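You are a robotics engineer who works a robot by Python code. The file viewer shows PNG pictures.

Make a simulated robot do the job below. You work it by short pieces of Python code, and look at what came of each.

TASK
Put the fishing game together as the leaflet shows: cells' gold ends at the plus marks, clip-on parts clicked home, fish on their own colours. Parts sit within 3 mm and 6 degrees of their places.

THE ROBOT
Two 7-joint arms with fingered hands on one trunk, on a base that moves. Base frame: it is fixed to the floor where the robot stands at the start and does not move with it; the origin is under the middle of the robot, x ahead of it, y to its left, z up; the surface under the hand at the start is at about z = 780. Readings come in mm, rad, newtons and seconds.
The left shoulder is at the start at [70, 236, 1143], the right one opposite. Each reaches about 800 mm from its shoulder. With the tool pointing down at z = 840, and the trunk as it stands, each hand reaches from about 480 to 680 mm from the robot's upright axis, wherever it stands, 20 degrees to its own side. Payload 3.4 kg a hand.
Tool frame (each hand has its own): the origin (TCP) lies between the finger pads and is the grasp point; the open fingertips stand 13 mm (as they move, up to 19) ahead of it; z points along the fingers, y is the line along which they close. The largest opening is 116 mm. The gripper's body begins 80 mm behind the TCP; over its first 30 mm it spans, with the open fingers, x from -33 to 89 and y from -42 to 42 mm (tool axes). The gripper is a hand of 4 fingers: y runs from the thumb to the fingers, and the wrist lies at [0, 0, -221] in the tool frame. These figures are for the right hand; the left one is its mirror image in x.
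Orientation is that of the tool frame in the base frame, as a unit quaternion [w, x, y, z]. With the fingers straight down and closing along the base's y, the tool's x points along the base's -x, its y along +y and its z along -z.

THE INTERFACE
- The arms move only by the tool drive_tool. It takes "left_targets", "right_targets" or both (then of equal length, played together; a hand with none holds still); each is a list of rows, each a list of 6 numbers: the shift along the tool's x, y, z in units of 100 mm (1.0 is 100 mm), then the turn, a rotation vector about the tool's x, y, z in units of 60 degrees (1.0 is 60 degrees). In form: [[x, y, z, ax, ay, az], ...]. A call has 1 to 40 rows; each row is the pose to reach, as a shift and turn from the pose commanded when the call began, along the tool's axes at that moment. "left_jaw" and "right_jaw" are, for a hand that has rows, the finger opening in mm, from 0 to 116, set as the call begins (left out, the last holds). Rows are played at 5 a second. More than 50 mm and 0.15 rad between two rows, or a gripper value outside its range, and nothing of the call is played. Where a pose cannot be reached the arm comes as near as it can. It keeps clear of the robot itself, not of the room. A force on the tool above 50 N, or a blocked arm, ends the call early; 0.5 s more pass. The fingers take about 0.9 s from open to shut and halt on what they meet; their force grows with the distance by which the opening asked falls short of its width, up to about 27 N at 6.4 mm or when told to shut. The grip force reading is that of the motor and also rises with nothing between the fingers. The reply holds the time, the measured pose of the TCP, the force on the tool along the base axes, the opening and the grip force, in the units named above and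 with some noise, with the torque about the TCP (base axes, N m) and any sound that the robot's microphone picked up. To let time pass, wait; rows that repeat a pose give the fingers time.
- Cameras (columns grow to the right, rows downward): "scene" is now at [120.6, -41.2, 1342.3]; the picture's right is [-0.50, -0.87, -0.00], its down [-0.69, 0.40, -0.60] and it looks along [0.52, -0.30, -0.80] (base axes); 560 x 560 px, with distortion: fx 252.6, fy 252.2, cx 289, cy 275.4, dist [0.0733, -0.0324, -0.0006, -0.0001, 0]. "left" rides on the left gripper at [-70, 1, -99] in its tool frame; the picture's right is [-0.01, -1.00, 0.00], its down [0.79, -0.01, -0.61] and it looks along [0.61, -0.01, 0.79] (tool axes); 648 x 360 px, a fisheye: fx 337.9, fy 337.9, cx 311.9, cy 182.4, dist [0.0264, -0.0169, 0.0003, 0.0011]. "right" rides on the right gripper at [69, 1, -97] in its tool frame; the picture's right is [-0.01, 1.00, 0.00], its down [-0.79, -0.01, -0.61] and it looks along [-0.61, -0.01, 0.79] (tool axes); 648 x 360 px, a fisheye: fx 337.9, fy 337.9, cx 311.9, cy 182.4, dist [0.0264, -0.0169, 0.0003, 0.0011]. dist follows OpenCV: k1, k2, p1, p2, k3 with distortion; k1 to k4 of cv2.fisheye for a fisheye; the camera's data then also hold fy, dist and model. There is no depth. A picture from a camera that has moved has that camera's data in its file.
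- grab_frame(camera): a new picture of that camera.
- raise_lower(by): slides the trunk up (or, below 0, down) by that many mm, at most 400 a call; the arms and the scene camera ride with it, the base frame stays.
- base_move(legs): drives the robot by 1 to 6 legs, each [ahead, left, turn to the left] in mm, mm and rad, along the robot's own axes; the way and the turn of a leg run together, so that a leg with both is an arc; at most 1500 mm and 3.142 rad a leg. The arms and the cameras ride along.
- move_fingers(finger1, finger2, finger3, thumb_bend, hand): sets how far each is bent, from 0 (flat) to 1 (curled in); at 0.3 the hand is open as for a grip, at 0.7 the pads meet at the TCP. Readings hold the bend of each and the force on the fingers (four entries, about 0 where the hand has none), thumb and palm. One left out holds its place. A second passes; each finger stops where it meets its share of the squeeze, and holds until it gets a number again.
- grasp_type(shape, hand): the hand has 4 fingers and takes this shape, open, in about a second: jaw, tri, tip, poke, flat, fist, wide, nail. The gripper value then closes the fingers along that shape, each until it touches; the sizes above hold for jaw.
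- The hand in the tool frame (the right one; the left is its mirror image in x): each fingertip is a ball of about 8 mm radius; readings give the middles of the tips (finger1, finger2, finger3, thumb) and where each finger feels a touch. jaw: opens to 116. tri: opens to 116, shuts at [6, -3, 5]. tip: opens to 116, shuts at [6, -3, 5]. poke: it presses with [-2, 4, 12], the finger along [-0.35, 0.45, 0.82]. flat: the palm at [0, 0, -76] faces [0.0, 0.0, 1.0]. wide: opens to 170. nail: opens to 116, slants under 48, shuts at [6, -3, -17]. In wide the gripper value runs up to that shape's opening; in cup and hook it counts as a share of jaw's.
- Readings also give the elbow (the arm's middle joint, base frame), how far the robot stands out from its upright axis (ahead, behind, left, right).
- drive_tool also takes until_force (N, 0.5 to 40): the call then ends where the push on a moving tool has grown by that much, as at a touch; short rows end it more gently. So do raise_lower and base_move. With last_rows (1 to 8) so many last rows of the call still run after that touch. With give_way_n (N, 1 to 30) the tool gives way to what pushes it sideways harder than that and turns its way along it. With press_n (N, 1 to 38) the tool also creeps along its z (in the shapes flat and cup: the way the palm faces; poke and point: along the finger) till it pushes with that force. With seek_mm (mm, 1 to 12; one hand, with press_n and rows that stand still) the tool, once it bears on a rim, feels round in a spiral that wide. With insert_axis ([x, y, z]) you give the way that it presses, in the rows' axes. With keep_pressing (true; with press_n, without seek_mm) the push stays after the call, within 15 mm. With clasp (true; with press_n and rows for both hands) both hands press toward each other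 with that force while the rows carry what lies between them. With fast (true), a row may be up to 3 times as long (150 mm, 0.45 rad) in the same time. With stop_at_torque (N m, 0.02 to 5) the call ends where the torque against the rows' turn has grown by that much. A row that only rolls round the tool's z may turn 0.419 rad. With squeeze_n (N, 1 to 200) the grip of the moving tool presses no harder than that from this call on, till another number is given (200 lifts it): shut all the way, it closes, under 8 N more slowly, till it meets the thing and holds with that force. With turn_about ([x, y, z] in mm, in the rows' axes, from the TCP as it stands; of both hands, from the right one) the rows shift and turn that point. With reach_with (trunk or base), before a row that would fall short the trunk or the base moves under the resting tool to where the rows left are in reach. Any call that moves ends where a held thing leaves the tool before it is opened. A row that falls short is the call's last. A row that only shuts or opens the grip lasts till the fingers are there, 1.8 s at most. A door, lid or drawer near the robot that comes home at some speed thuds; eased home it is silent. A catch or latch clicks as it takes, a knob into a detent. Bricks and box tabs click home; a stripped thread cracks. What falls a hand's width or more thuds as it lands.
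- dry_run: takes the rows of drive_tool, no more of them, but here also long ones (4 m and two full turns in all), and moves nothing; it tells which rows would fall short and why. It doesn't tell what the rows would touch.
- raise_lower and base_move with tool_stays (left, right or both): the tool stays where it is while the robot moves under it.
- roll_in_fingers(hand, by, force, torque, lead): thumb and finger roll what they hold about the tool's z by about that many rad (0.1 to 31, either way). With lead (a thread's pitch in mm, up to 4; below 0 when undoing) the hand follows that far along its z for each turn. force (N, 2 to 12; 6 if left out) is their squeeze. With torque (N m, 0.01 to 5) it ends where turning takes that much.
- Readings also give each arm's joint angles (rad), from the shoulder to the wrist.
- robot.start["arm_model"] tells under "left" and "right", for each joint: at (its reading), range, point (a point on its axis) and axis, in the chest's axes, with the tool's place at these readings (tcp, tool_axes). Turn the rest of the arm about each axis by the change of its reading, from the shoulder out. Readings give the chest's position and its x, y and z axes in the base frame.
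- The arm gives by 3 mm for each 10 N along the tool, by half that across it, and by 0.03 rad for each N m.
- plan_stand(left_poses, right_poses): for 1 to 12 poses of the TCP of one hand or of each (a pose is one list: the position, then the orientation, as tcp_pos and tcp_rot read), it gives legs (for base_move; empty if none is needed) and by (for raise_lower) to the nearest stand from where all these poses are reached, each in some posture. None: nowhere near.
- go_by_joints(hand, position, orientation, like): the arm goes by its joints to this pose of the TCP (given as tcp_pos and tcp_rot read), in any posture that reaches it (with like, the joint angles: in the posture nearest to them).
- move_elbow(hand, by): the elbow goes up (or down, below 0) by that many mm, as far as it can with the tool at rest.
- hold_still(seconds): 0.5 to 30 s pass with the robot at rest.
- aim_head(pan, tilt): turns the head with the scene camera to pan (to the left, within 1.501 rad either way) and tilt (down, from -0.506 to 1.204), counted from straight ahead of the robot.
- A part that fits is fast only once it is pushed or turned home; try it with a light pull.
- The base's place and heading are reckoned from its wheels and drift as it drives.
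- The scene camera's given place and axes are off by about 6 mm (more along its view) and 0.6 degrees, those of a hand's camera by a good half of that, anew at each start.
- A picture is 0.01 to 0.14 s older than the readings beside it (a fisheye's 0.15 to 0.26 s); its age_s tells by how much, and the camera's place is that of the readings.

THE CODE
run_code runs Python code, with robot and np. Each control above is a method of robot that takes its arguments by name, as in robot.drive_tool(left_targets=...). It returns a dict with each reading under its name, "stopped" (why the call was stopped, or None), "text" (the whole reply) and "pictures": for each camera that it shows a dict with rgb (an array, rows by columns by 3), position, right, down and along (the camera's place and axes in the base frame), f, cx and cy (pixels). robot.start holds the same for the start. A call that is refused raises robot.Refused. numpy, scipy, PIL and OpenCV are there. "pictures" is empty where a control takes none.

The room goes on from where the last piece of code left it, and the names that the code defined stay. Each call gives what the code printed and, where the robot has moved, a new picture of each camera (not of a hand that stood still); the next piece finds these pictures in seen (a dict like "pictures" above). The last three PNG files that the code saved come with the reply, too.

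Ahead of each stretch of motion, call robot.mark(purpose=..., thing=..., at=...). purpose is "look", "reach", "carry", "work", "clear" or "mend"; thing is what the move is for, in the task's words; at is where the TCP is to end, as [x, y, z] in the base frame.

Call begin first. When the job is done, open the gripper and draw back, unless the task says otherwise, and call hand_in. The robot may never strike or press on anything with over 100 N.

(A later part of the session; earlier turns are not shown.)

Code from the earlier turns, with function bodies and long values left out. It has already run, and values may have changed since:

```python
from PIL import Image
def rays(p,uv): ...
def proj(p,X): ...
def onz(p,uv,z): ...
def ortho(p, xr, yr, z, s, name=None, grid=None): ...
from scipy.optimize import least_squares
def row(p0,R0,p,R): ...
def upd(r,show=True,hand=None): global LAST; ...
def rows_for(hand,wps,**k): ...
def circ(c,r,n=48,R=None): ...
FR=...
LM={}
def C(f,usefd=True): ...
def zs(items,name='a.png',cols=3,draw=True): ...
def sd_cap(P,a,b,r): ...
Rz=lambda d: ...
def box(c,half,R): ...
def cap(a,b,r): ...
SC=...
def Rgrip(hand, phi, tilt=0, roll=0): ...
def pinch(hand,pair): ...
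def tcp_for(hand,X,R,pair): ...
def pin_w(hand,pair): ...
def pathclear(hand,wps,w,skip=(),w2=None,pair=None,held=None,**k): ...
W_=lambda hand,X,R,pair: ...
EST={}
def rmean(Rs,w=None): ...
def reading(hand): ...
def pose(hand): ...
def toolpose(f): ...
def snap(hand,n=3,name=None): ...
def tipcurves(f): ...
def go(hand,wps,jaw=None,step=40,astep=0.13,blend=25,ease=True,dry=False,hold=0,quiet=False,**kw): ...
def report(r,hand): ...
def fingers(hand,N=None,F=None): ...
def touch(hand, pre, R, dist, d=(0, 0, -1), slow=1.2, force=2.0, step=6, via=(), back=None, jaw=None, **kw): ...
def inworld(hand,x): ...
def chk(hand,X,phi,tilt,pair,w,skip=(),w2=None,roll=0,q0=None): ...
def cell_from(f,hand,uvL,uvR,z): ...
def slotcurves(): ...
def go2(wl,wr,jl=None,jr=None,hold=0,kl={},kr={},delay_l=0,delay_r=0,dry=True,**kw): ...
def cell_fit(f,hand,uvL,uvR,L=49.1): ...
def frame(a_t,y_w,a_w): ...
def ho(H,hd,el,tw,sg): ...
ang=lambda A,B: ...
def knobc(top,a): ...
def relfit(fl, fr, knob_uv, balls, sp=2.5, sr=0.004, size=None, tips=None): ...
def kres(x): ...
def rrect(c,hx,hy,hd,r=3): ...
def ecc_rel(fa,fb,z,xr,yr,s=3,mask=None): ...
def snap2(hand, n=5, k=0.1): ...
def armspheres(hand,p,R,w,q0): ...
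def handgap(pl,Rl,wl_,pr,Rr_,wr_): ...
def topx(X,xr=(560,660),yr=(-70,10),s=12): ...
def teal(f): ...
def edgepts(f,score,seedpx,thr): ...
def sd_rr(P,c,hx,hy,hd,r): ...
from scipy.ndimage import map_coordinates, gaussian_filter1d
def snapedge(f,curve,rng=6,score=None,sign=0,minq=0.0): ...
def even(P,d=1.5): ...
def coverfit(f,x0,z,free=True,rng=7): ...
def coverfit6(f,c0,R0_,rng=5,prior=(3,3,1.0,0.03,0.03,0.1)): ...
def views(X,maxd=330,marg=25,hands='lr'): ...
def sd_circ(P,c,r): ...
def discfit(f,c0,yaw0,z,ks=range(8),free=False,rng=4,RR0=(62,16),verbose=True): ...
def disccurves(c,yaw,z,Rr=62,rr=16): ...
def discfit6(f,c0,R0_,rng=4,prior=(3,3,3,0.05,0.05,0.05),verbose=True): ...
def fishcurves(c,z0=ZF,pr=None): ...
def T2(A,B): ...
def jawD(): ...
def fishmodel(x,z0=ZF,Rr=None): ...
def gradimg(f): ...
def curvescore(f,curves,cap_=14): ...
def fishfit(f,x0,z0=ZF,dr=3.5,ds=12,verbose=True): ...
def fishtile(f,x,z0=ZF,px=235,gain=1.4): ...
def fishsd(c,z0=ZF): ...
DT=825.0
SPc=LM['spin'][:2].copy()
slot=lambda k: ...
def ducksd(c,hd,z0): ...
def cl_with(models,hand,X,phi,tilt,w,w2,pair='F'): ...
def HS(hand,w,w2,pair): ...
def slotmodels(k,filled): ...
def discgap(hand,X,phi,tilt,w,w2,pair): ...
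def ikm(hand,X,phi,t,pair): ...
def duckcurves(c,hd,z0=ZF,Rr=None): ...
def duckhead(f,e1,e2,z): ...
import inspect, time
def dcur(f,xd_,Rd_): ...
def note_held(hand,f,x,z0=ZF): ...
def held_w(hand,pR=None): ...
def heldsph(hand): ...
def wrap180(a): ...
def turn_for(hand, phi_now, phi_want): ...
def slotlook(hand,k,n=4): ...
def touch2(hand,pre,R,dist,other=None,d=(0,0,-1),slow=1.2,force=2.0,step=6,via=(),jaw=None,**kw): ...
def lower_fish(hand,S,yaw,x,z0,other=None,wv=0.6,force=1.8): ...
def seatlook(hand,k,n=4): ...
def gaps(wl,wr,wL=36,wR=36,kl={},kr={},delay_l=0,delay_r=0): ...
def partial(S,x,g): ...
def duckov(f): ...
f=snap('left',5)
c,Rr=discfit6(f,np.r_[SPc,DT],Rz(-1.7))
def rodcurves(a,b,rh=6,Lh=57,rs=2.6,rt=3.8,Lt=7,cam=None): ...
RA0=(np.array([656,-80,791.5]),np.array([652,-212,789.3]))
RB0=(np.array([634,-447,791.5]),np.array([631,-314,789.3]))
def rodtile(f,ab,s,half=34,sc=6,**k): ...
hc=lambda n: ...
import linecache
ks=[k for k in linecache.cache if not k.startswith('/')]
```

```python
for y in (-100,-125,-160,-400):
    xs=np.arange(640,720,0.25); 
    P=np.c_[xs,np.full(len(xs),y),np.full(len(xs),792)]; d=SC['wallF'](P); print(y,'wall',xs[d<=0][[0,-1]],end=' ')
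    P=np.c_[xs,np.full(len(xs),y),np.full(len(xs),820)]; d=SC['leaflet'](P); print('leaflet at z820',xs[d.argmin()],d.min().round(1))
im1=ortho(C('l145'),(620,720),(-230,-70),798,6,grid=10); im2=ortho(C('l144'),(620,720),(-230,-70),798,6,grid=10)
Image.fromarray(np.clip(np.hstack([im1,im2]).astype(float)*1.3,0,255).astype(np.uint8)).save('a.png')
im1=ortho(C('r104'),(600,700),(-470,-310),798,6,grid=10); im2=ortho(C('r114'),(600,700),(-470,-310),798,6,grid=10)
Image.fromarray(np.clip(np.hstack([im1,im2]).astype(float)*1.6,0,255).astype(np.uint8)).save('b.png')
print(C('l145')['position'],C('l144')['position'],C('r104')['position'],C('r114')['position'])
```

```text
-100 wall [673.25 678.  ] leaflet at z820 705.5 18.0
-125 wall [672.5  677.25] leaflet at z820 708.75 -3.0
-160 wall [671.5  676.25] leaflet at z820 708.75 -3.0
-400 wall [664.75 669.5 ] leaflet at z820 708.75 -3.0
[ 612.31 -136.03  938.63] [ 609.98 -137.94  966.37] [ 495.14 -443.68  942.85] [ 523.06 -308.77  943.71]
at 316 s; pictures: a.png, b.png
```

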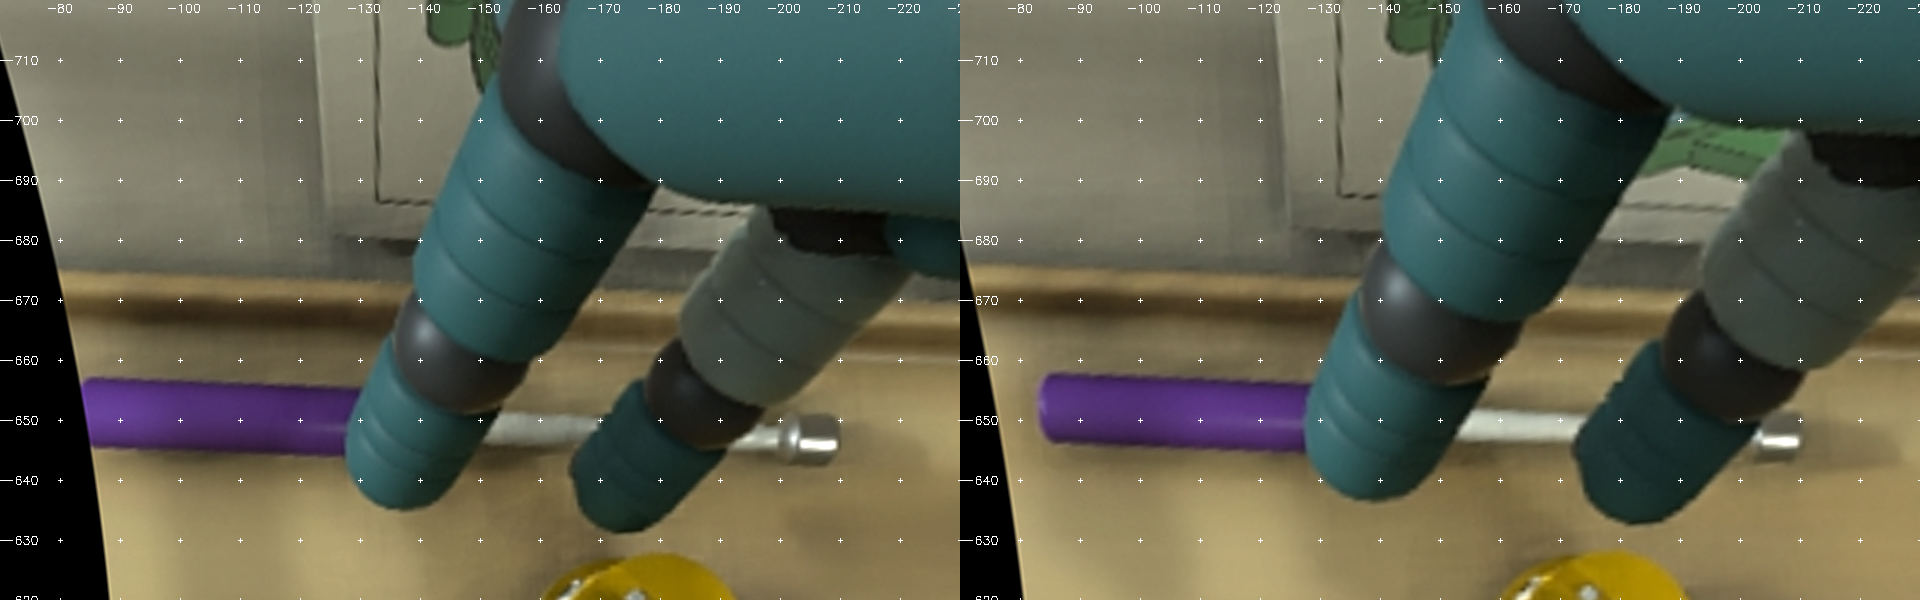

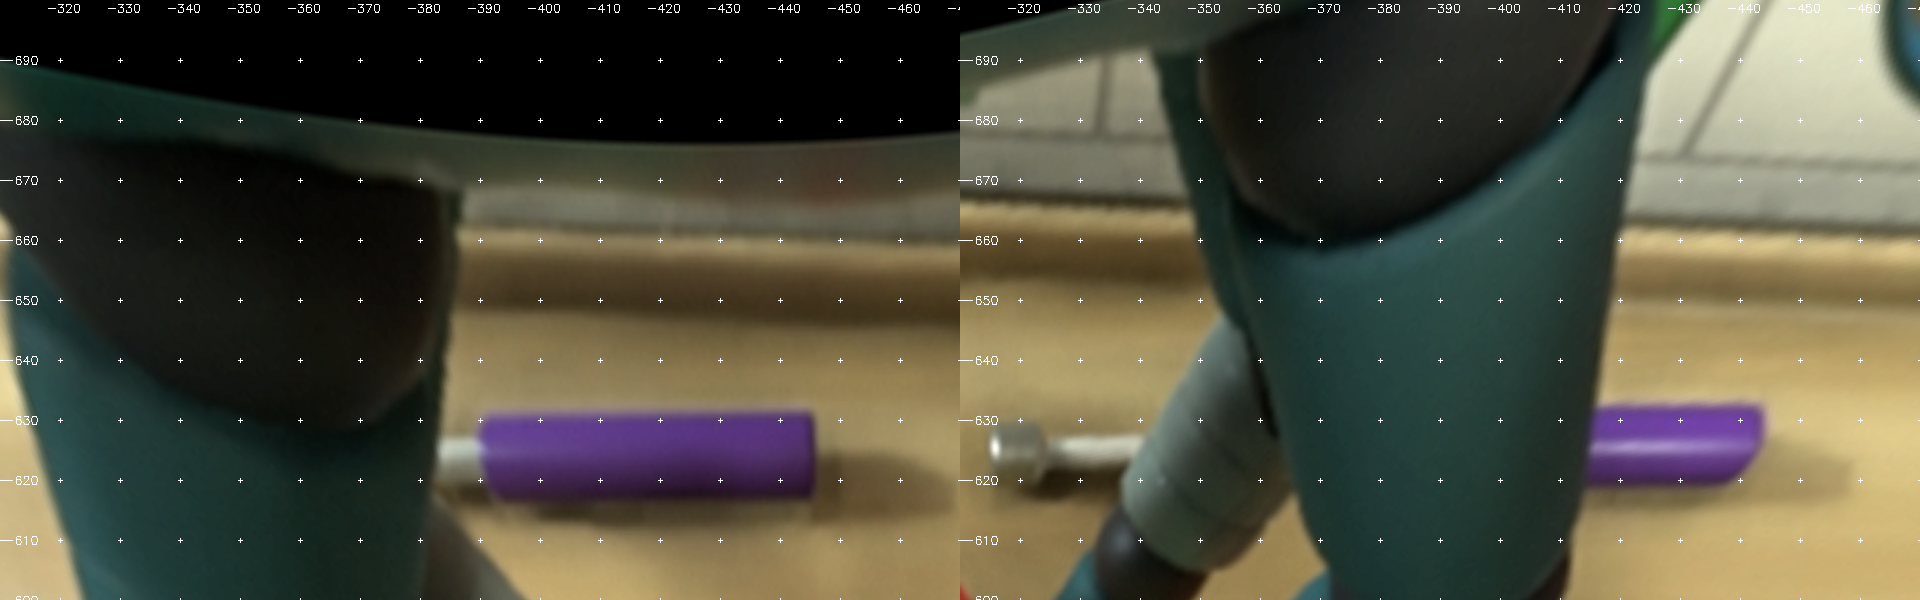

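```python
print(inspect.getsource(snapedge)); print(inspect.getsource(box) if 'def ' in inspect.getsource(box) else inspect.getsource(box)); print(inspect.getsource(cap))
SC['wallF']=box(np.array([665.6+1.75,-262,791]),[1.75,330,6],Rz(-2.1))
RODA=(np.array([653.3,-81.5,791.2]),np.array([649.0,-213.5,789.4])); RODB=(np.array([630.7,-445.5,791.2]),np.array([630.0,-313.5,789.4]))
def rodsd(a,b):
    a=np.array(a,float); b=np.array(b,float); u=(b-a)/np.linalg.norm(b-a)
    return lambda P:np.min([sd_cap(P,a+4*u,a+53*u,5.7),sd_cap(P,a+53*u,b-3*u,2.6),sd_cap(P,b-6*u,b-2*u,3.9)],0)
SC['rodA']=rodsd(*RODA); SC['rodB']=rodsd(*RODB)
for t in (-25,-30,-40):
    for nm,(a,b),ph,dx in (('rodB',RODB,-89.7,0),('rodA',RODA,88.1,-8)):
        u=(b-a)/132; X=a+48*u+[dx,0,0]; X[2]=795.6; print(nm,end=' '); chk('left',X,ph,t,'N',18,skip=(nm,'floor'))
    for H,ph in (('HN',90),('HN',105),('HF',90),('HF',75)):
        print(H,end=' '); chk('left',[*LM[H][:2],838],ph,90+t,'N',18,w2=10)
```

```text
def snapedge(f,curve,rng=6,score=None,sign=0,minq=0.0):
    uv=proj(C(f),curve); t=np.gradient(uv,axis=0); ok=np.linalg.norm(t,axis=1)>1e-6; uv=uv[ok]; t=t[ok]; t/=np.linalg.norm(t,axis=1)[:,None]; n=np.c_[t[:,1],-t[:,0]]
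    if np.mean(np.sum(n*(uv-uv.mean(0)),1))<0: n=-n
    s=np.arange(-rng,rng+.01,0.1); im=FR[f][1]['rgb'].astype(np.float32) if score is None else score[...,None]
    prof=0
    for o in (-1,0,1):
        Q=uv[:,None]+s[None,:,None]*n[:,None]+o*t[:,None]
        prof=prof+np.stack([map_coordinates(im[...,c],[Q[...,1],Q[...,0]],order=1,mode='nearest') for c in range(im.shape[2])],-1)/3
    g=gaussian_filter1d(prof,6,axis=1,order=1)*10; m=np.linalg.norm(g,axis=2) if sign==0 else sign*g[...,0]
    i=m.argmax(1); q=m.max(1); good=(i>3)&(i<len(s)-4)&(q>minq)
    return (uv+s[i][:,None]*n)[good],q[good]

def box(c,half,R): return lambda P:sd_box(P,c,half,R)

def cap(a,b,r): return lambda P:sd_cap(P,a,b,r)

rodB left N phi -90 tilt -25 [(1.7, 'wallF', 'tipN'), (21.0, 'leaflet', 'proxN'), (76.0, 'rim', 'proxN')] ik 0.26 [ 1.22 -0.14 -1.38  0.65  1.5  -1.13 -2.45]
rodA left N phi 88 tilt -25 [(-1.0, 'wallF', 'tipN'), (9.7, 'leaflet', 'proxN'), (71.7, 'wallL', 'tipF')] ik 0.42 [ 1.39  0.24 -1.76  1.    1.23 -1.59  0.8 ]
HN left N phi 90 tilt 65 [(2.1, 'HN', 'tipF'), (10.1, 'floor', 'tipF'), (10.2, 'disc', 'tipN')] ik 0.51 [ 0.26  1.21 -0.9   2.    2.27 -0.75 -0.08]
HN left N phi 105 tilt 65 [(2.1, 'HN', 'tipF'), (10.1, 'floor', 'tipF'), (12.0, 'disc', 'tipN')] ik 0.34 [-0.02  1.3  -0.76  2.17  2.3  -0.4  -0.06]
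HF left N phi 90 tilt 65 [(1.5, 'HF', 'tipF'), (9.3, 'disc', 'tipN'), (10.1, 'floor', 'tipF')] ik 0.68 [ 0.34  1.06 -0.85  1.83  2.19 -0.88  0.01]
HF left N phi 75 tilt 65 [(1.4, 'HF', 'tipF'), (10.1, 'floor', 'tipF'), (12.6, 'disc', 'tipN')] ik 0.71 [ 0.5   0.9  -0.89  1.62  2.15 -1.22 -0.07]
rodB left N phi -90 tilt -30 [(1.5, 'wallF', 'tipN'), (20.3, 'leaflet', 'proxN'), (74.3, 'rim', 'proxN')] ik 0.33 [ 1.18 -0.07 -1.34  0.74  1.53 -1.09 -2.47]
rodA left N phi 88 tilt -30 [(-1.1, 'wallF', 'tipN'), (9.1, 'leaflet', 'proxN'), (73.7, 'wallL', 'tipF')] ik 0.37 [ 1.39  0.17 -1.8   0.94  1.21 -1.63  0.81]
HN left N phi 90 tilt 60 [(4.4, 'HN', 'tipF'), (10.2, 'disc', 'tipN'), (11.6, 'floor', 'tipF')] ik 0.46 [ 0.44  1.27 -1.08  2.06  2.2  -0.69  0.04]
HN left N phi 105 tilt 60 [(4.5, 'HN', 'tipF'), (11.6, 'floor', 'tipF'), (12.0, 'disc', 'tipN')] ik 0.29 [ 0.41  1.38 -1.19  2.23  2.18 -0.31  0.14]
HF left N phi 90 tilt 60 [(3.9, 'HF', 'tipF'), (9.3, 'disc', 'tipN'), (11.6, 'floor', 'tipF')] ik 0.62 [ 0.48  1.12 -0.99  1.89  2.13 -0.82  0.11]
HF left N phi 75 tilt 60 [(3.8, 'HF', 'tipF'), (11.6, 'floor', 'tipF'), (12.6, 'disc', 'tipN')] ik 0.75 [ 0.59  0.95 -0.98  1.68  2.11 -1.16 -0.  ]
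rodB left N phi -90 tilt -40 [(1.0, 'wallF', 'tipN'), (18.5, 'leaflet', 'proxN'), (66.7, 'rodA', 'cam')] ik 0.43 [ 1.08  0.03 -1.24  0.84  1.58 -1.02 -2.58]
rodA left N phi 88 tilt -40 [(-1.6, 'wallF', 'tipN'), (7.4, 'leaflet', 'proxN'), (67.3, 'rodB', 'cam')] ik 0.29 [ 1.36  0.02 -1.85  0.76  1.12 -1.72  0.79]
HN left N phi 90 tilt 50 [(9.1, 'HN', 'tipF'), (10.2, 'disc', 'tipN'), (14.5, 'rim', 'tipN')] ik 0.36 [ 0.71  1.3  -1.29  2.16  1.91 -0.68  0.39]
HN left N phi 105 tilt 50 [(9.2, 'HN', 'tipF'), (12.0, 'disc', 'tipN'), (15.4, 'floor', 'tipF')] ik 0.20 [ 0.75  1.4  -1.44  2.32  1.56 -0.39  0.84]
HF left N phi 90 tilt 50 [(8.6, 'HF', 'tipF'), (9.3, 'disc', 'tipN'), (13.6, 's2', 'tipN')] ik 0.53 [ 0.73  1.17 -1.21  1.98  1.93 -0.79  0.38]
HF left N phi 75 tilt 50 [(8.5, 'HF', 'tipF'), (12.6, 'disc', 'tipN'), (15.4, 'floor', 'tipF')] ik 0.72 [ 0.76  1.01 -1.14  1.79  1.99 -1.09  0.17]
at 316 s; pictures: none, as the robot has not moved
```

```python
TP=-34
a,b=RODB; uB=(b-a)/np.linalg.norm(b-a); XB=a+48*uB
RBp=Rgrip('left',-89.7,TP)
pl=pin_w('left','F'); R1=pose('left')[1]
wl=[W_('left',pl+[0,0,48],R1,'F'),W_('left',[540,-345,900],Rgrip('left',-82,-8),'N'),W_('left',[XB[0],XB[1],852],RBp,'N'),W_('left',[XB[0],XB[1],822],RBp,'N')]
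print(pathclear('left',wl,40,step=36,blend=20))
print(robot.dry_run(left_targets=rows_for('left',wl,step=36,blend=20))['text'][:300])
print([round(handgap(w[0],w[1],40,*pose('right'),36)) for w in wl])
```

```text
[(5.9, 'duck', 'tipF', [430.0, -280.0, 870.0]), (13.2, 'dhub', 'tipF', [430.0, -280.0, 870.0]), (15.9, 's0', 'tipF', [430.0, -280.0, 870.0]), (16.8, 's3', 'tipN', [430.0, -280.0, 870.0])]
every row is in reach
left fingertips at the last pose, as now bent (base frame): [[601.0, -397.0, 822.0], [601.0, -430.0, 843.0], [657.0, -429.0, 842.0], [657.0, -399.0, 822.0]]
[136, 169, 189, 198]
at 316 s; pictures: scene
```

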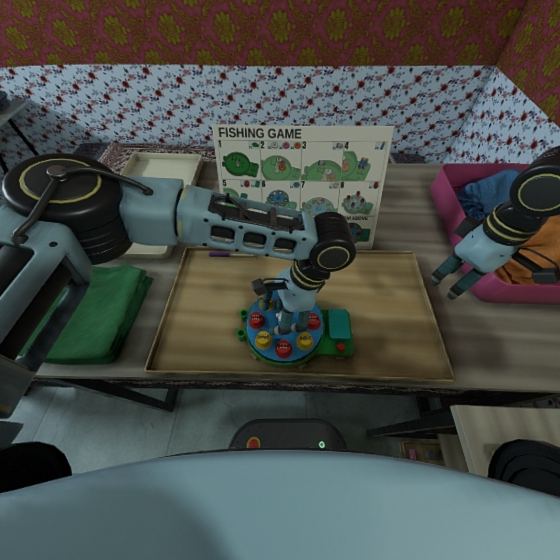

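```python
robot.mark(purpose='reach',thing='rod',at=[float(v) for v in W_('left',[XB[0],XB[1],795.6],RBp,'N')[0]])
r=go('left',wl,step=36,blend=20,hold=1); time.sleep(0.3)
f=snap('left',5); print(f,pin_w('left','N')); fB0=f
def rodov(f,a,b,**k): return rodcurves(a,b,rh=5.7,Lh=56,cam=C(f)['position'],**k)
zs([(f,(312,180),(110,178),2.8,dict(gain=1.4,curves=rodov(f,*RODB))),(f,XB,(60,60),8,dict(gain=1.4,curves=rodov(f,*RODB)))],'a.png',cols=2)
```

```text
t 318.9 left [ 628.9 -411.5  835.6] F [-0.3, -0.1, -0.2] w 40.6 gf 0.1 ff [0.1, 0.1, 0.0, 0.0, 0.1, 0.0]
  rows 13 err [-1.61 -1.04 -1.17] [ 0.05  0.1  -0.25] q [1.251, 0.044, -1.456, 0.901, 1.698, -1.023, -2.428]
l155 [ 629.66 -398.24  821.17]
at 319 s; pictures: scene, left, a.png
```

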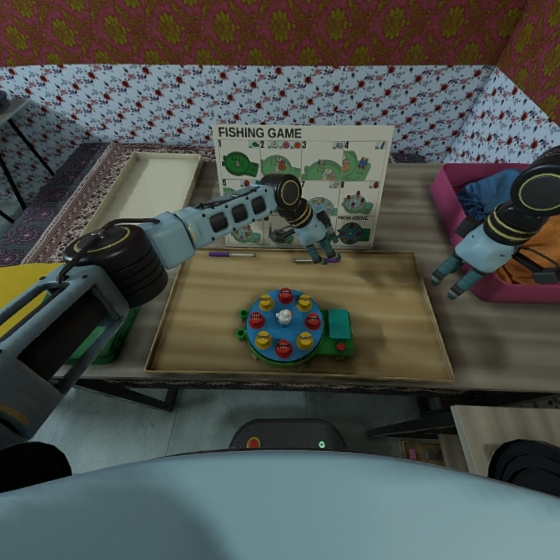

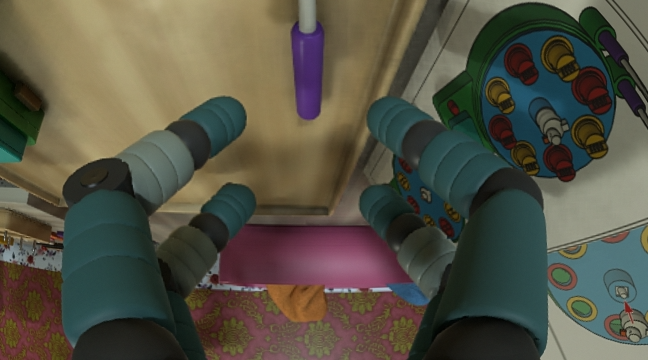

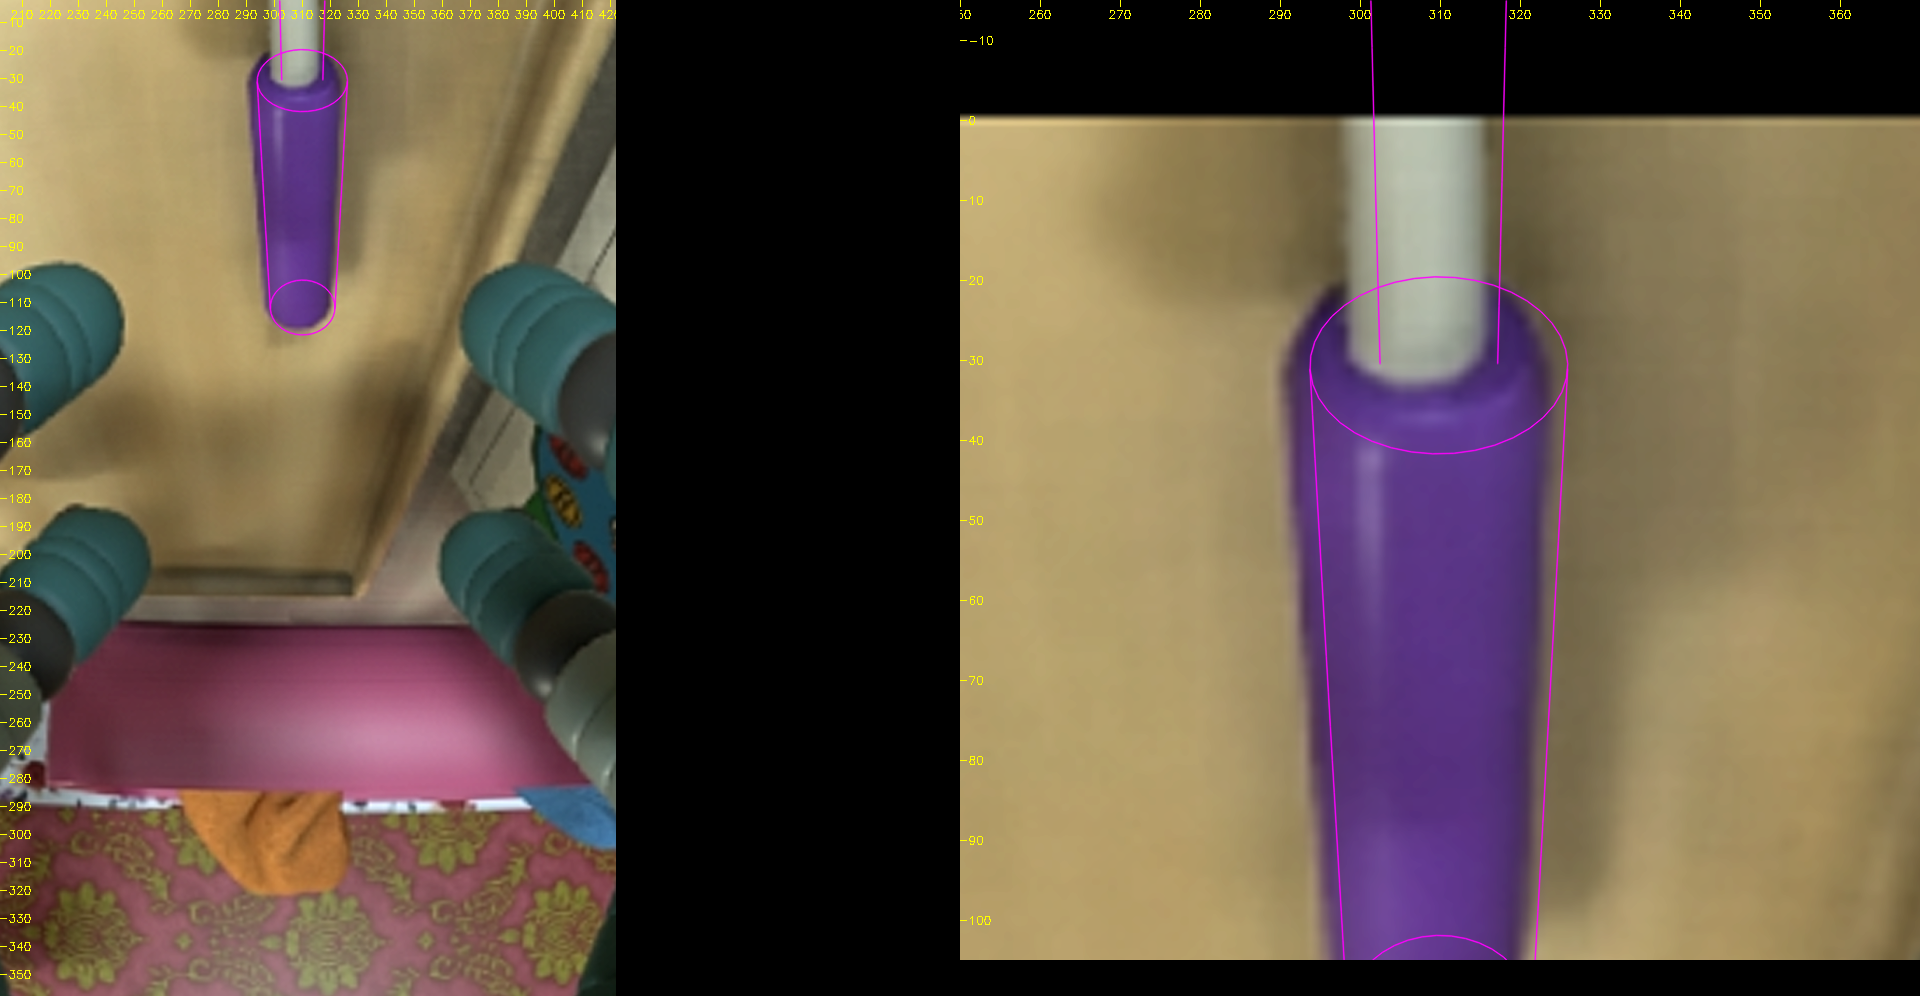

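```python
RH,LH,RS=5.7,55.0,2.95
def rodfit(f,a0,u0,sa=(3,3,1),su=0.03,rng=5,smax=54,shaft=True,junction=True,endarc=True,mask=None,verbose=True,Ra=None):
    # a: middle of the handle's free end, u: toward the tip
    cam=C(f); o=cam['position']; im=FR[f][1]['rgb'].astype(np.float32); pur=(im[...,2]-im[...,1])/(im.sum(2)+60)*250; lum=im[...,1]
    u0=np.array(u0,float)/np.linalg.norm(u0); v=o-a0; v-=(v@u0)*u0; v/=np.linalg.norm(v); n0=np.cross(u0,v); x=np.zeros(5)
    Ra=np.eye(3) if Ra is None else Ra
    def mod(y):
        u=u0+y[3]*n0+y[4]*v; u/=np.linalg.norm(u); mid=a0+48*u0+Ra@y[:3]; return mid-48*u,u
    def edges(P3,inner,score,rg,minq):
        uv=proj(cam,P3); ui=proj(cam,inner); nn=uv-ui; nn/=np.linalg.norm(nn,axis=1)[:,None]; s=np.arange(-rg,rg+.01,0.1)
        Q=uv[:,None]+s[None,:,None]*nn[:,None]; pr=map_coordinates(score,[Q[...,1],Q[...,0]],order=1,mode='nearest'); g=-gaussian_filter1d(pr,6,axis=1,order=1)*10
        i=g.argmax(1); E=uv+s[i][:,None]*nn; ok=(i>3)&(i<len(s)-4)&(g.max(1)>minq)&(E[:,1]>2)&(E[:,1]<357)
        if mask is not None: ok&=mask(E)
        return E[ok]
    for it in range(3):
        a,u=mod(x); w=o-a; w-=(w@u)*u; D=np.linalg.norm(w); w/=D; n=np.cross(u,w); rg=rng if it==0 else 2.5; G_=[]
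        for sg in (1,-1):
            ss=np.linspace(2,smax,40)[:,None]; off=lambda r:r*(r/D*w+sg*np.sqrt(1-(r/D)**2)*n)
            G_.append(('side',RH,edges(a+ss*u+off(RH),a+ss*u,pur,rg,3)))
            if shaft:
                ss=np.linspace(64,120,30)[:,None]; G_.append(('side',RS,edges(a+ss*u+off(RS),a+ss*u,lum,rg,6)))
        t=np.radians(np.linspace(-50,50,14))[:,None]; arc=np.cos(t)*w+np.sin(t)*n
        if endarc: G_.append(('end',(0.4,RH-0.3),edges(a+0.4*u+(RH-0.3)*arc,a+0.4*u+0*arc,pur,rg,3)))
        if junction: G_.append(('end',(LH,RS),edges(a+LH*u+RS*arc,a+LH*u+0*arc,-pur,rg,3)))
        Gs=[(k,q,rays(cam,E)) for k,q,E in G_ if len(E)]
        def res(y):
            a,u=mod(y); out=[]
            for k,q,Dr in Gs:
                if k=='side': m=np.cross(Dr,u); m/=np.linalg.norm(m,axis=1)[:,None]; out.append((np.abs(m@(o-a))-q)/0.2)
                else: c_=a+q[0]*u; tt=((c_-o)@u)/(Dr@u); out.append((np.linalg.norm(o+Dr*tt[:,None]-c_,axis=1)-q[1])/0.2)
            return np.concatenate(out+[y[:3]/np.array(sa)*3,y[3:]/np.array(su)*3])
        s=least_squares(res,x,loss='soft_l1',x_scale=[1,1,1,.02,.02]); x=s.x
    a,u=mod(x)
    if verbose:
        print(f,'end',a,'dir',np.round(u,4).tolist(),'shift',x[:3],'turn',np.degrees(x[3:]))
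        r_=s.fun*0.2; i=0; txt=[]
        for k,q,Dr in Gs: txt.append('%s%s n%d %.2f'%(k,q,len(Dr),np.median(r_[i:i+len(Dr)]))); i+=len(Dr)
        print('   ',' | '.join(txt))
    return a,u
def rodov2(f,a,u): return rodcurves(a,a+132*u,rh=RH,Lh=LH,rs=RS,cam=C(f)['position'])
aB,uB=rodfit(fB0,RODB[0],RODB[1]-RODB[0],sa=(3,3,0.7),su=(0.03,0.004))
zs([(fB0,(308,65),(50,65),7,dict(gain=1.4,curves=rodov2(fB0,aB,uB)))],'a.png',cols=1)
```

```text
l155 end [ 629.88 -442.49  792.11] dir [-0.0069, 0.9998, -0.0173] shift [-0.89  3.01  0.73] turn [-0.09 -0.21]
    side5.7 n40 0.00 | side2.95 n2 -0.26 | side5.7 n40 -0.04 | side2.95 n2 -0.23 | end(0.4, 5.4) n14 0.06 | end(55.0, 2.95) n14 -0.03
at 319 s; pictures: a.png
```

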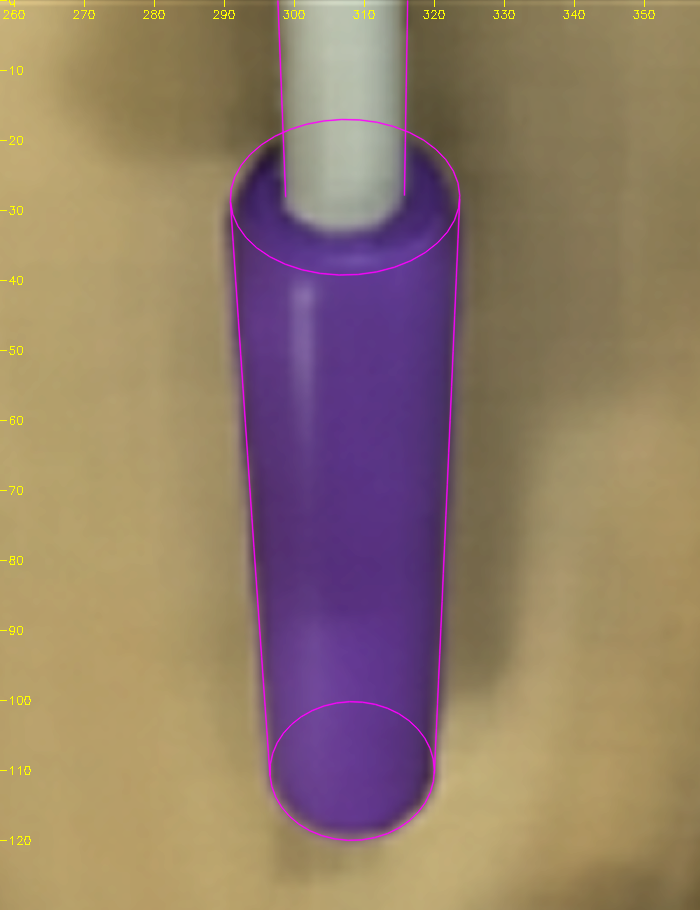

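```python
X=aB+46.5*uB; RBp=Rgrip('left',np.degrees(np.arctan2(-uB[1],-uB[0])),TP)
r=touch('left',tcp_for('left',[X[0],X[1],800.5],RBp,'N'),RBp,8,slow=0.9,force=1.8,step=5,jaw=19,via=[W_('left',[X[0],X[1],815],RBp,'N')])
time.sleep(0.3); print(r['left_fingertips'],r['left_touch'] if 'left_touch' in r else '',pin_w('left','N'),reading('left')[0]+RBp@pinch('left','N'))
f=snap('left',5); fB1=f; aB1,uB1=rodfit(f,aB,uB,sa=(3,3,1.0),su=(0.03,0.004),smax=36)
print('pinch minus rod axis',pin_w('left','N')-(aB1+46.5*uB1))
zs([(f,(308,110),(90,110),4.5,dict(gain=1.4,curves=rodov2(f,aB1,uB1)+tipcurves(f)))],'a.png',cols=1)
```

```text
t 321.9 left [ 628.7 -408.4  810.5] F [-0.2, -0.6, 0.4] w 18.0 gf 0.2 ff [0.1, 0.0, 0.0, 0.1, 0.4, 0.0]
  >> left_touch: [-, -, -, [-22.7, -18.8, 14.4]]
  >> stopped in row 12 (left hand): the force on the tool changed by as much as was asked; the commanded pose now lies on the row's line, as far along as the tool got
  went 4.8 of 8.0 off line [-0.95  0.55  0.  ] stopped stopped in row 12 (left hand): the force on the tool changed by as much as was asked; the commanded pose now lies on the row's line, as far along as the tool got
[[-18.5, 17.6, 4.6], [18.5, 17.2, 5.0], [18.6, -17.1, 5.4], [-17.4, -17.1, 5.0]] [None, None, None, [-22.7, -18.8, 14.4]] [ 629.34 -395.85  795.73] [ 628.61 -395.44  795.73]
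l156 end [ 630.33 -444.08  792.08] dir [-0.0094, 0.9998, -0.0199] shift [ 0.32 -1.59 -0.15] turn [-0.14 -0.15]
    side5.7 n40 0.00 | side2.95 n15 -0.29 | side5.7 n40 -0.04 | side2.95 n15 -0.22 | end(0.4, 5.4) n14 0.05 | end(55.0, 2.95) n14 -0.04
pinch minus rod axis [-0.12  1.22  4.59]
at 322 s; pictures: scene, left, a.png
```

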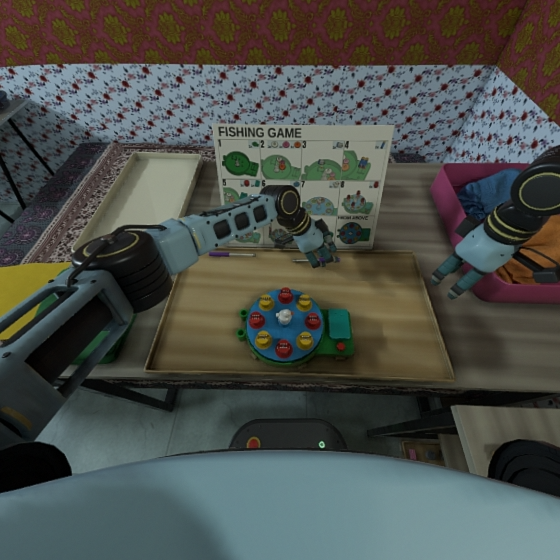

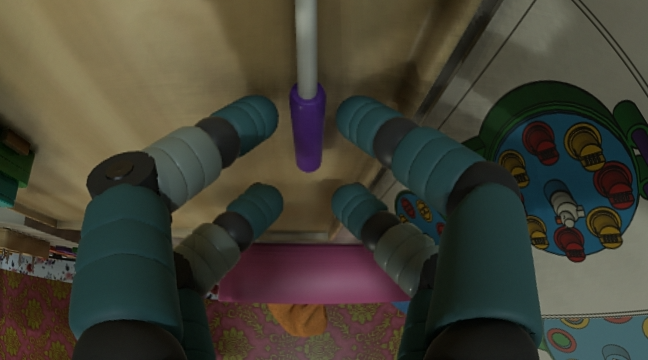

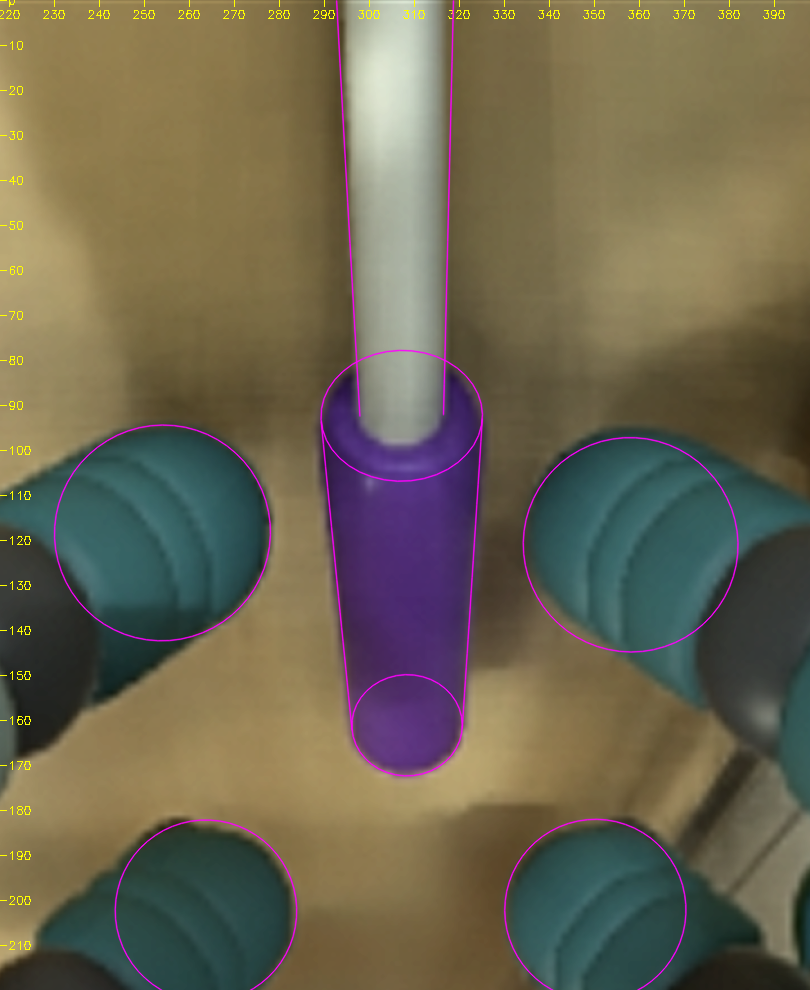

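```python
r=fingers('left',N=0.73); time.sleep(0.3)
f=snap2('left',5); fB2=f; aB2,uB2=rodfit(f,aB1,uB1,sa=(3,3,1.0),su=(0.05,0.02),smax=30)
tp=np.array(r['left_fingertips']); mid=inworld('left',(tp[0]+tp[3])/2); print('tips middle minus rod axis',mid-(aB2+46.5*uB2))
zs([(f,(308,110),(90,110),4.5,dict(gain=1.4,curves=rodov2(f,aB2,uB2)+tipcurves(f)))],'a.png',cols=1)
```

```text
t 323.2 left [ 629.9 -410.3  812.6] F [1.3, -1.5, 5.4] w 1.4 gf 12.3 ff [11.5, 0.0, 0.0, 0.0, 13.1, 0.0]
  >> left_mean force: [1.52, -0.15, 2.88]
  >> left_touch: [[-21.3, 11.9, 8.3], -, -, [-22.4, 2.0, 8.6]]
  >> right_mean force: [-0.08, 0.06, -0.11]
  tips [[-19.1, 16.4, 6.1], [18.5, 17.2, 5.0], [18.6, -17.1, 5.4], [-18.3, 0.4, -0.4]] [0.64, 0.64, 0.64, 0.76]
l157 end [ 626.87 -442.48  790.21] dir [0.0736, 0.9971, 0.0181] shift [ 0.53  1.47 -0.04] turn [4.72 2.29]
    side5.7 n3 0.19 | side5.7 n12 0.17 | end(0.4, 5.4) n14 0.00 | end(55.0, 2.95) n11 -0.02
tips middle minus rod axis [-8.99  0.63  6.87]
at 323 s; pictures: scene, left, a.png
```

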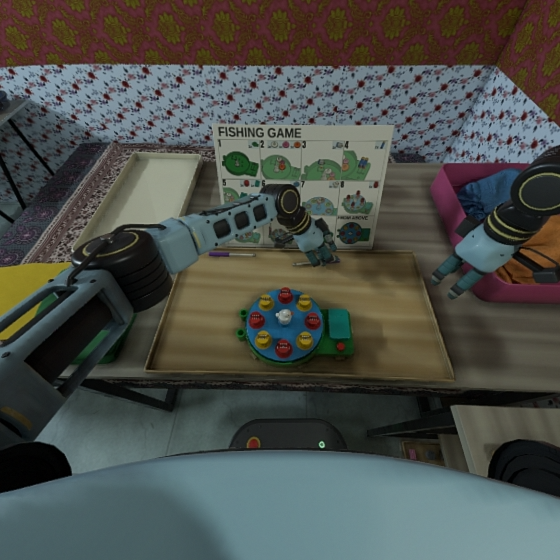

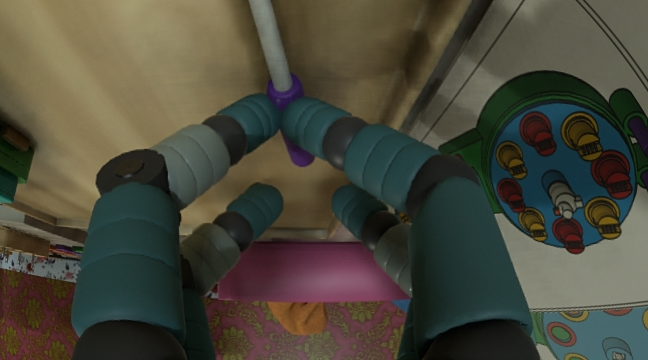

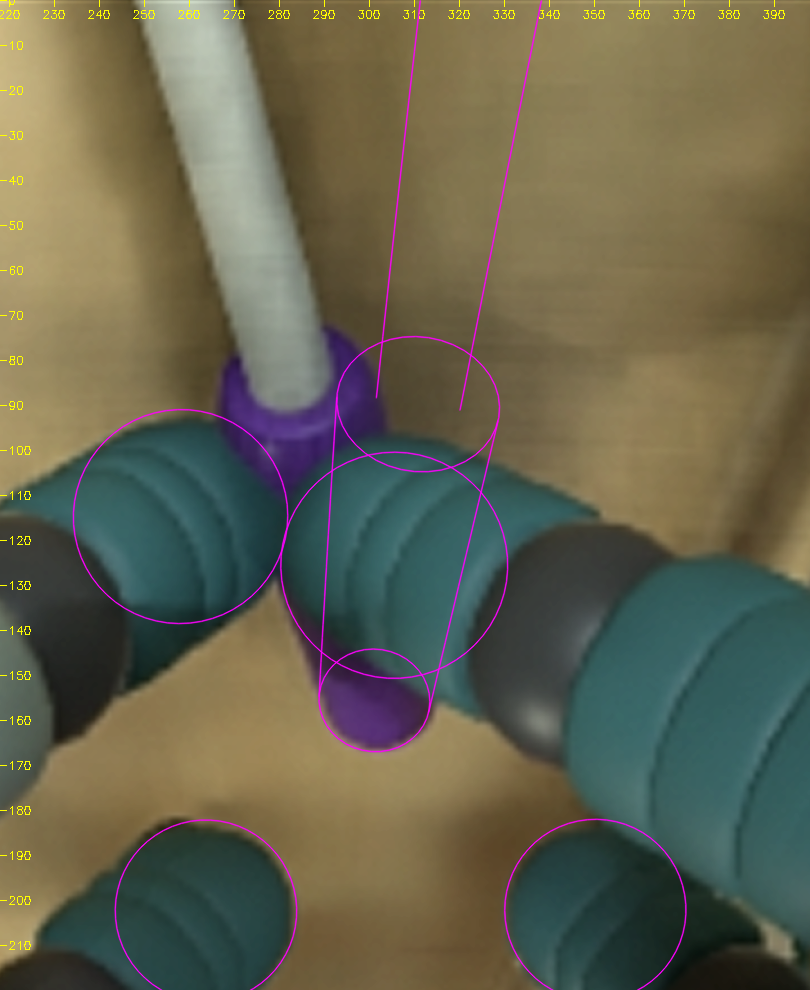

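```python
robot.mark(purpose='mend',thing='rod',at=[float(v) for v in pose('left')[0]])
r=fingers('left',N=0.615); time.sleep(0.3)
f=snap('left',5); fB3=f
zs([(f,(308,110),(90,110),4.5,dict(gain=1.4,curves=tipcurves(f)))],'a.png',cols=1)
```

```text
t 324.6 left [ 628.5 -409.9  812.2] F [-2.1, 0.0, 2.3] w 22.6 gf 2.0 ff [2.7, 0.0, 0.0, 0.0, 0.0, 0.1]
  >> left_mean force: [-0.33, 0.35, 3.17]
  >> left_touch: [[-23.3, 18.5, 15.8], -, -, -]
  >> right_mean force: [-0.12, 0.22, -0.22]
  tips [[-18.4, 16.7, 7.2], [18.5, 17.2, 5.0], [18.6, -17.1, 5.4], [-18.1, -19.7, 5.4]] [0.63, 0.64, 0.64, 0.61]
at 325 s; pictures: scene, left, a.png
```

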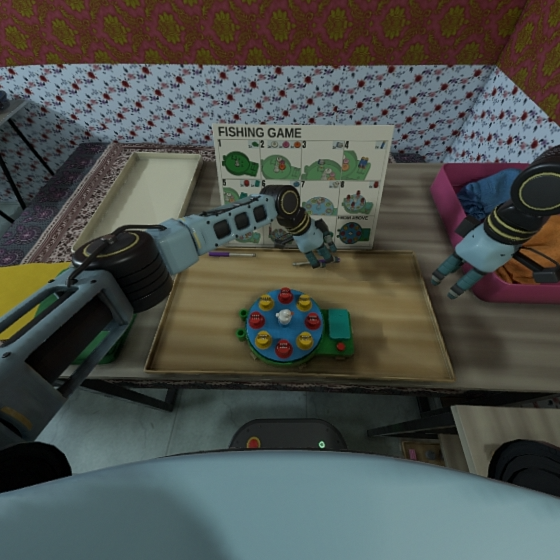

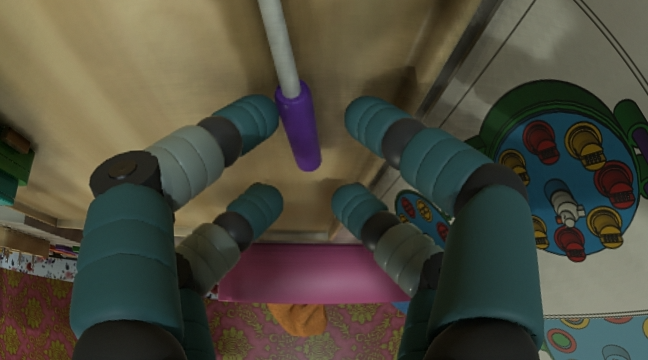

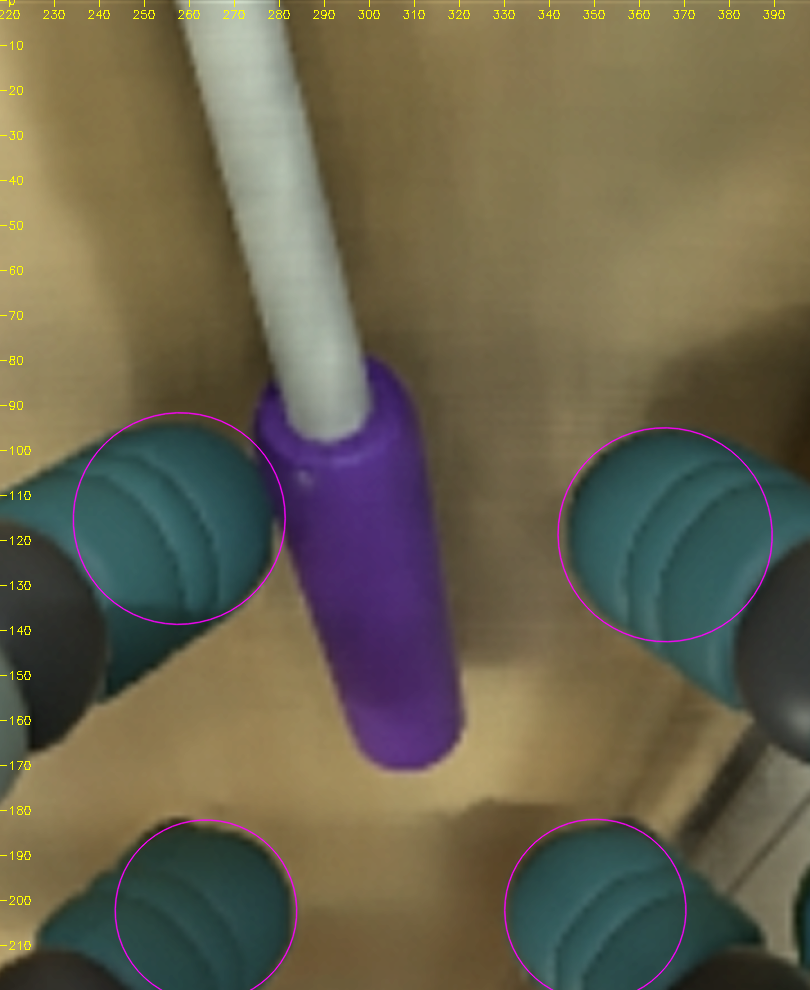

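```python
cm=C(fB3); P=onz(cm,np.array([[290.3,91],[308.5,160]]),791.3); print(P)
u0=(P[0]-P[1]); u0/=np.linalg.norm(u0); u0[2]=-0.014
aB3,uB3=rodfit(fB3,P[0]-55*u0,u0,sa=(3,3,1.0),su=(0.05,0.004),smax=36)
print(toolpose(fB3)[0],toolpose(fB1)[0],pose('left')[0])
zs([(fB3,(308,110),(90,110),4.5,dict(gain=1.4,curves=rodov2(fB3,aB3,uB3)))],'a.png',cols=1)
```

```text
[[ 623.89 -389.08  791.3 ]
 [ 629.74 -446.21  791.3 ]]
l158 end [ 629.79 -443.15  792.72] dir [-0.1001, 0.9948, -0.0193] shift [0.37 0.65 0.39] turn [ 0.17 -0.27]
    side5.7 n40 0.04 | side2.95 n14 -0.32 | side5.7 n40 0.00 | side2.95 n15 -0.21 | end(0.4, 5.4) n14 0.04 | end(55.0, 2.95) n14 -0.03
[ 629.31 -409.39  811.09] [ 629.87 -409.36  810.49] [ 629.31 -409.39  811.09]
at 325 s; pictures: a.png
```

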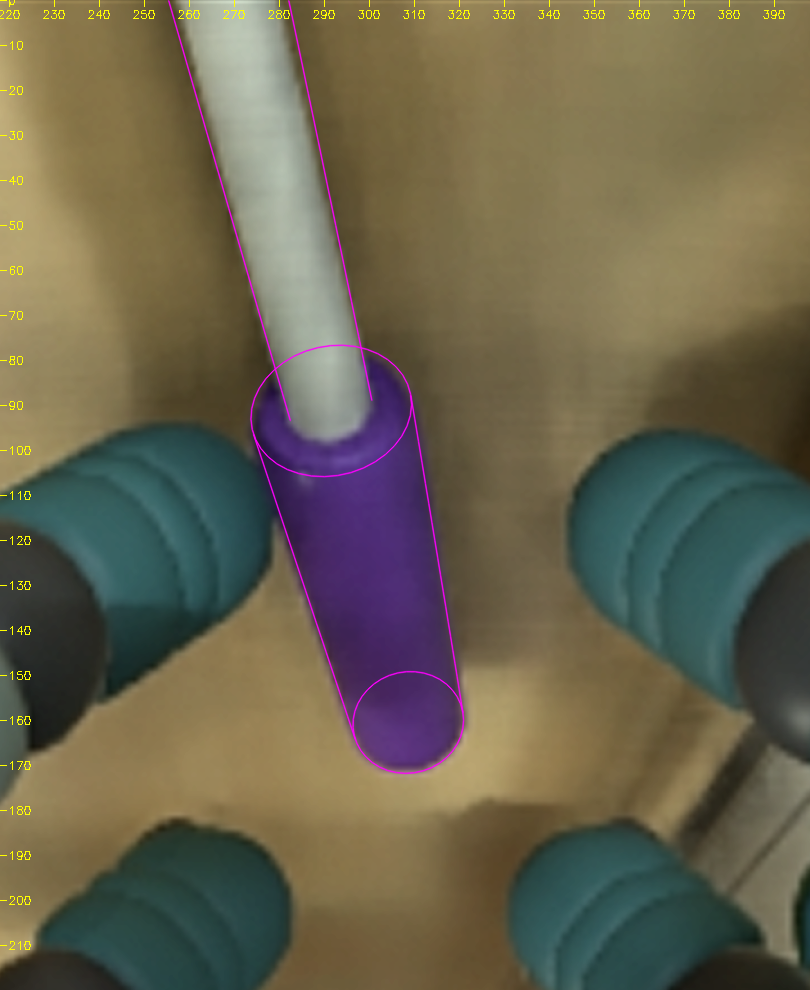

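```python
X=aB3+46.5*uB3; RBp=Rgrip('left',np.degrees(np.arctan2(-uB3[1],-uB3[0])),TP); z0=pin_w('left','N')[2]; p,R=pose('left')
pts=[(p+[0,0,3],R),W_('left',[X[0]+1.5,X[1],z0+3.5],rmean([R,RBp]),'N'),W_('left',[X[0],X[1],z0+2.5],RBp,'N'),W_('left',[X[0],X[1],z0+0.7],RBp,'N')]
rows=[[float(v) for v in row(p,R,a_,b_)] for a_,b_ in pts]; rows+=[rows[-1]]
r=robot.drive_tool(left_targets=rows,left_jaw=18.); upd(r,False); report(r,'left'); EST['left']=pts[-1]; time.sleep(0.3)
f=snap2('left',5); fB4=f; aB4,uB4=rodfit(f,aB3,uB3,sa=(3,3,1.5),su=(0.05,0.004),smax=36)
print('pinch minus rod axis',pin_w('left','N')-(aB4+46.5*uB4),r['left_fingertips'])
zs([(f,(308,110),(90,110),4.5,dict(gain=1.4,curves=rodov2(f,aB4,uB4)+tipcurves(f)))],'a.png',cols=1)
```

```text
t 326.3 left [ 626.4 -408.   811.9] F [1.3, -0.5, -1.0] w 17.7 gf 0.2 ff [0.1, 0.0, 0.0, 0.1, 0.0, 0.0]
l159 end [ 631.91 -442.2   792.3 ] dir [-0.0944, 0.9954, -0.0192] shift [ 2.4   0.98 -0.41] turn [0.33 0.01]
    side5.7 n29 0.11 | side2.95 n4 -2.12 | side5.7 n27 -0.11 | end(0.4, 5.4) n14 -0.01
pinch minus rod axis [-2.38 -1.06  5.49] [[-19.7, 16.3, 4.0], [18.7, 16.7, 4.2], [18.6, -17.1, 5.4], [-18.0, -17.0, 4.8]]
at 326 s; pictures: scene, left, a.png
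```

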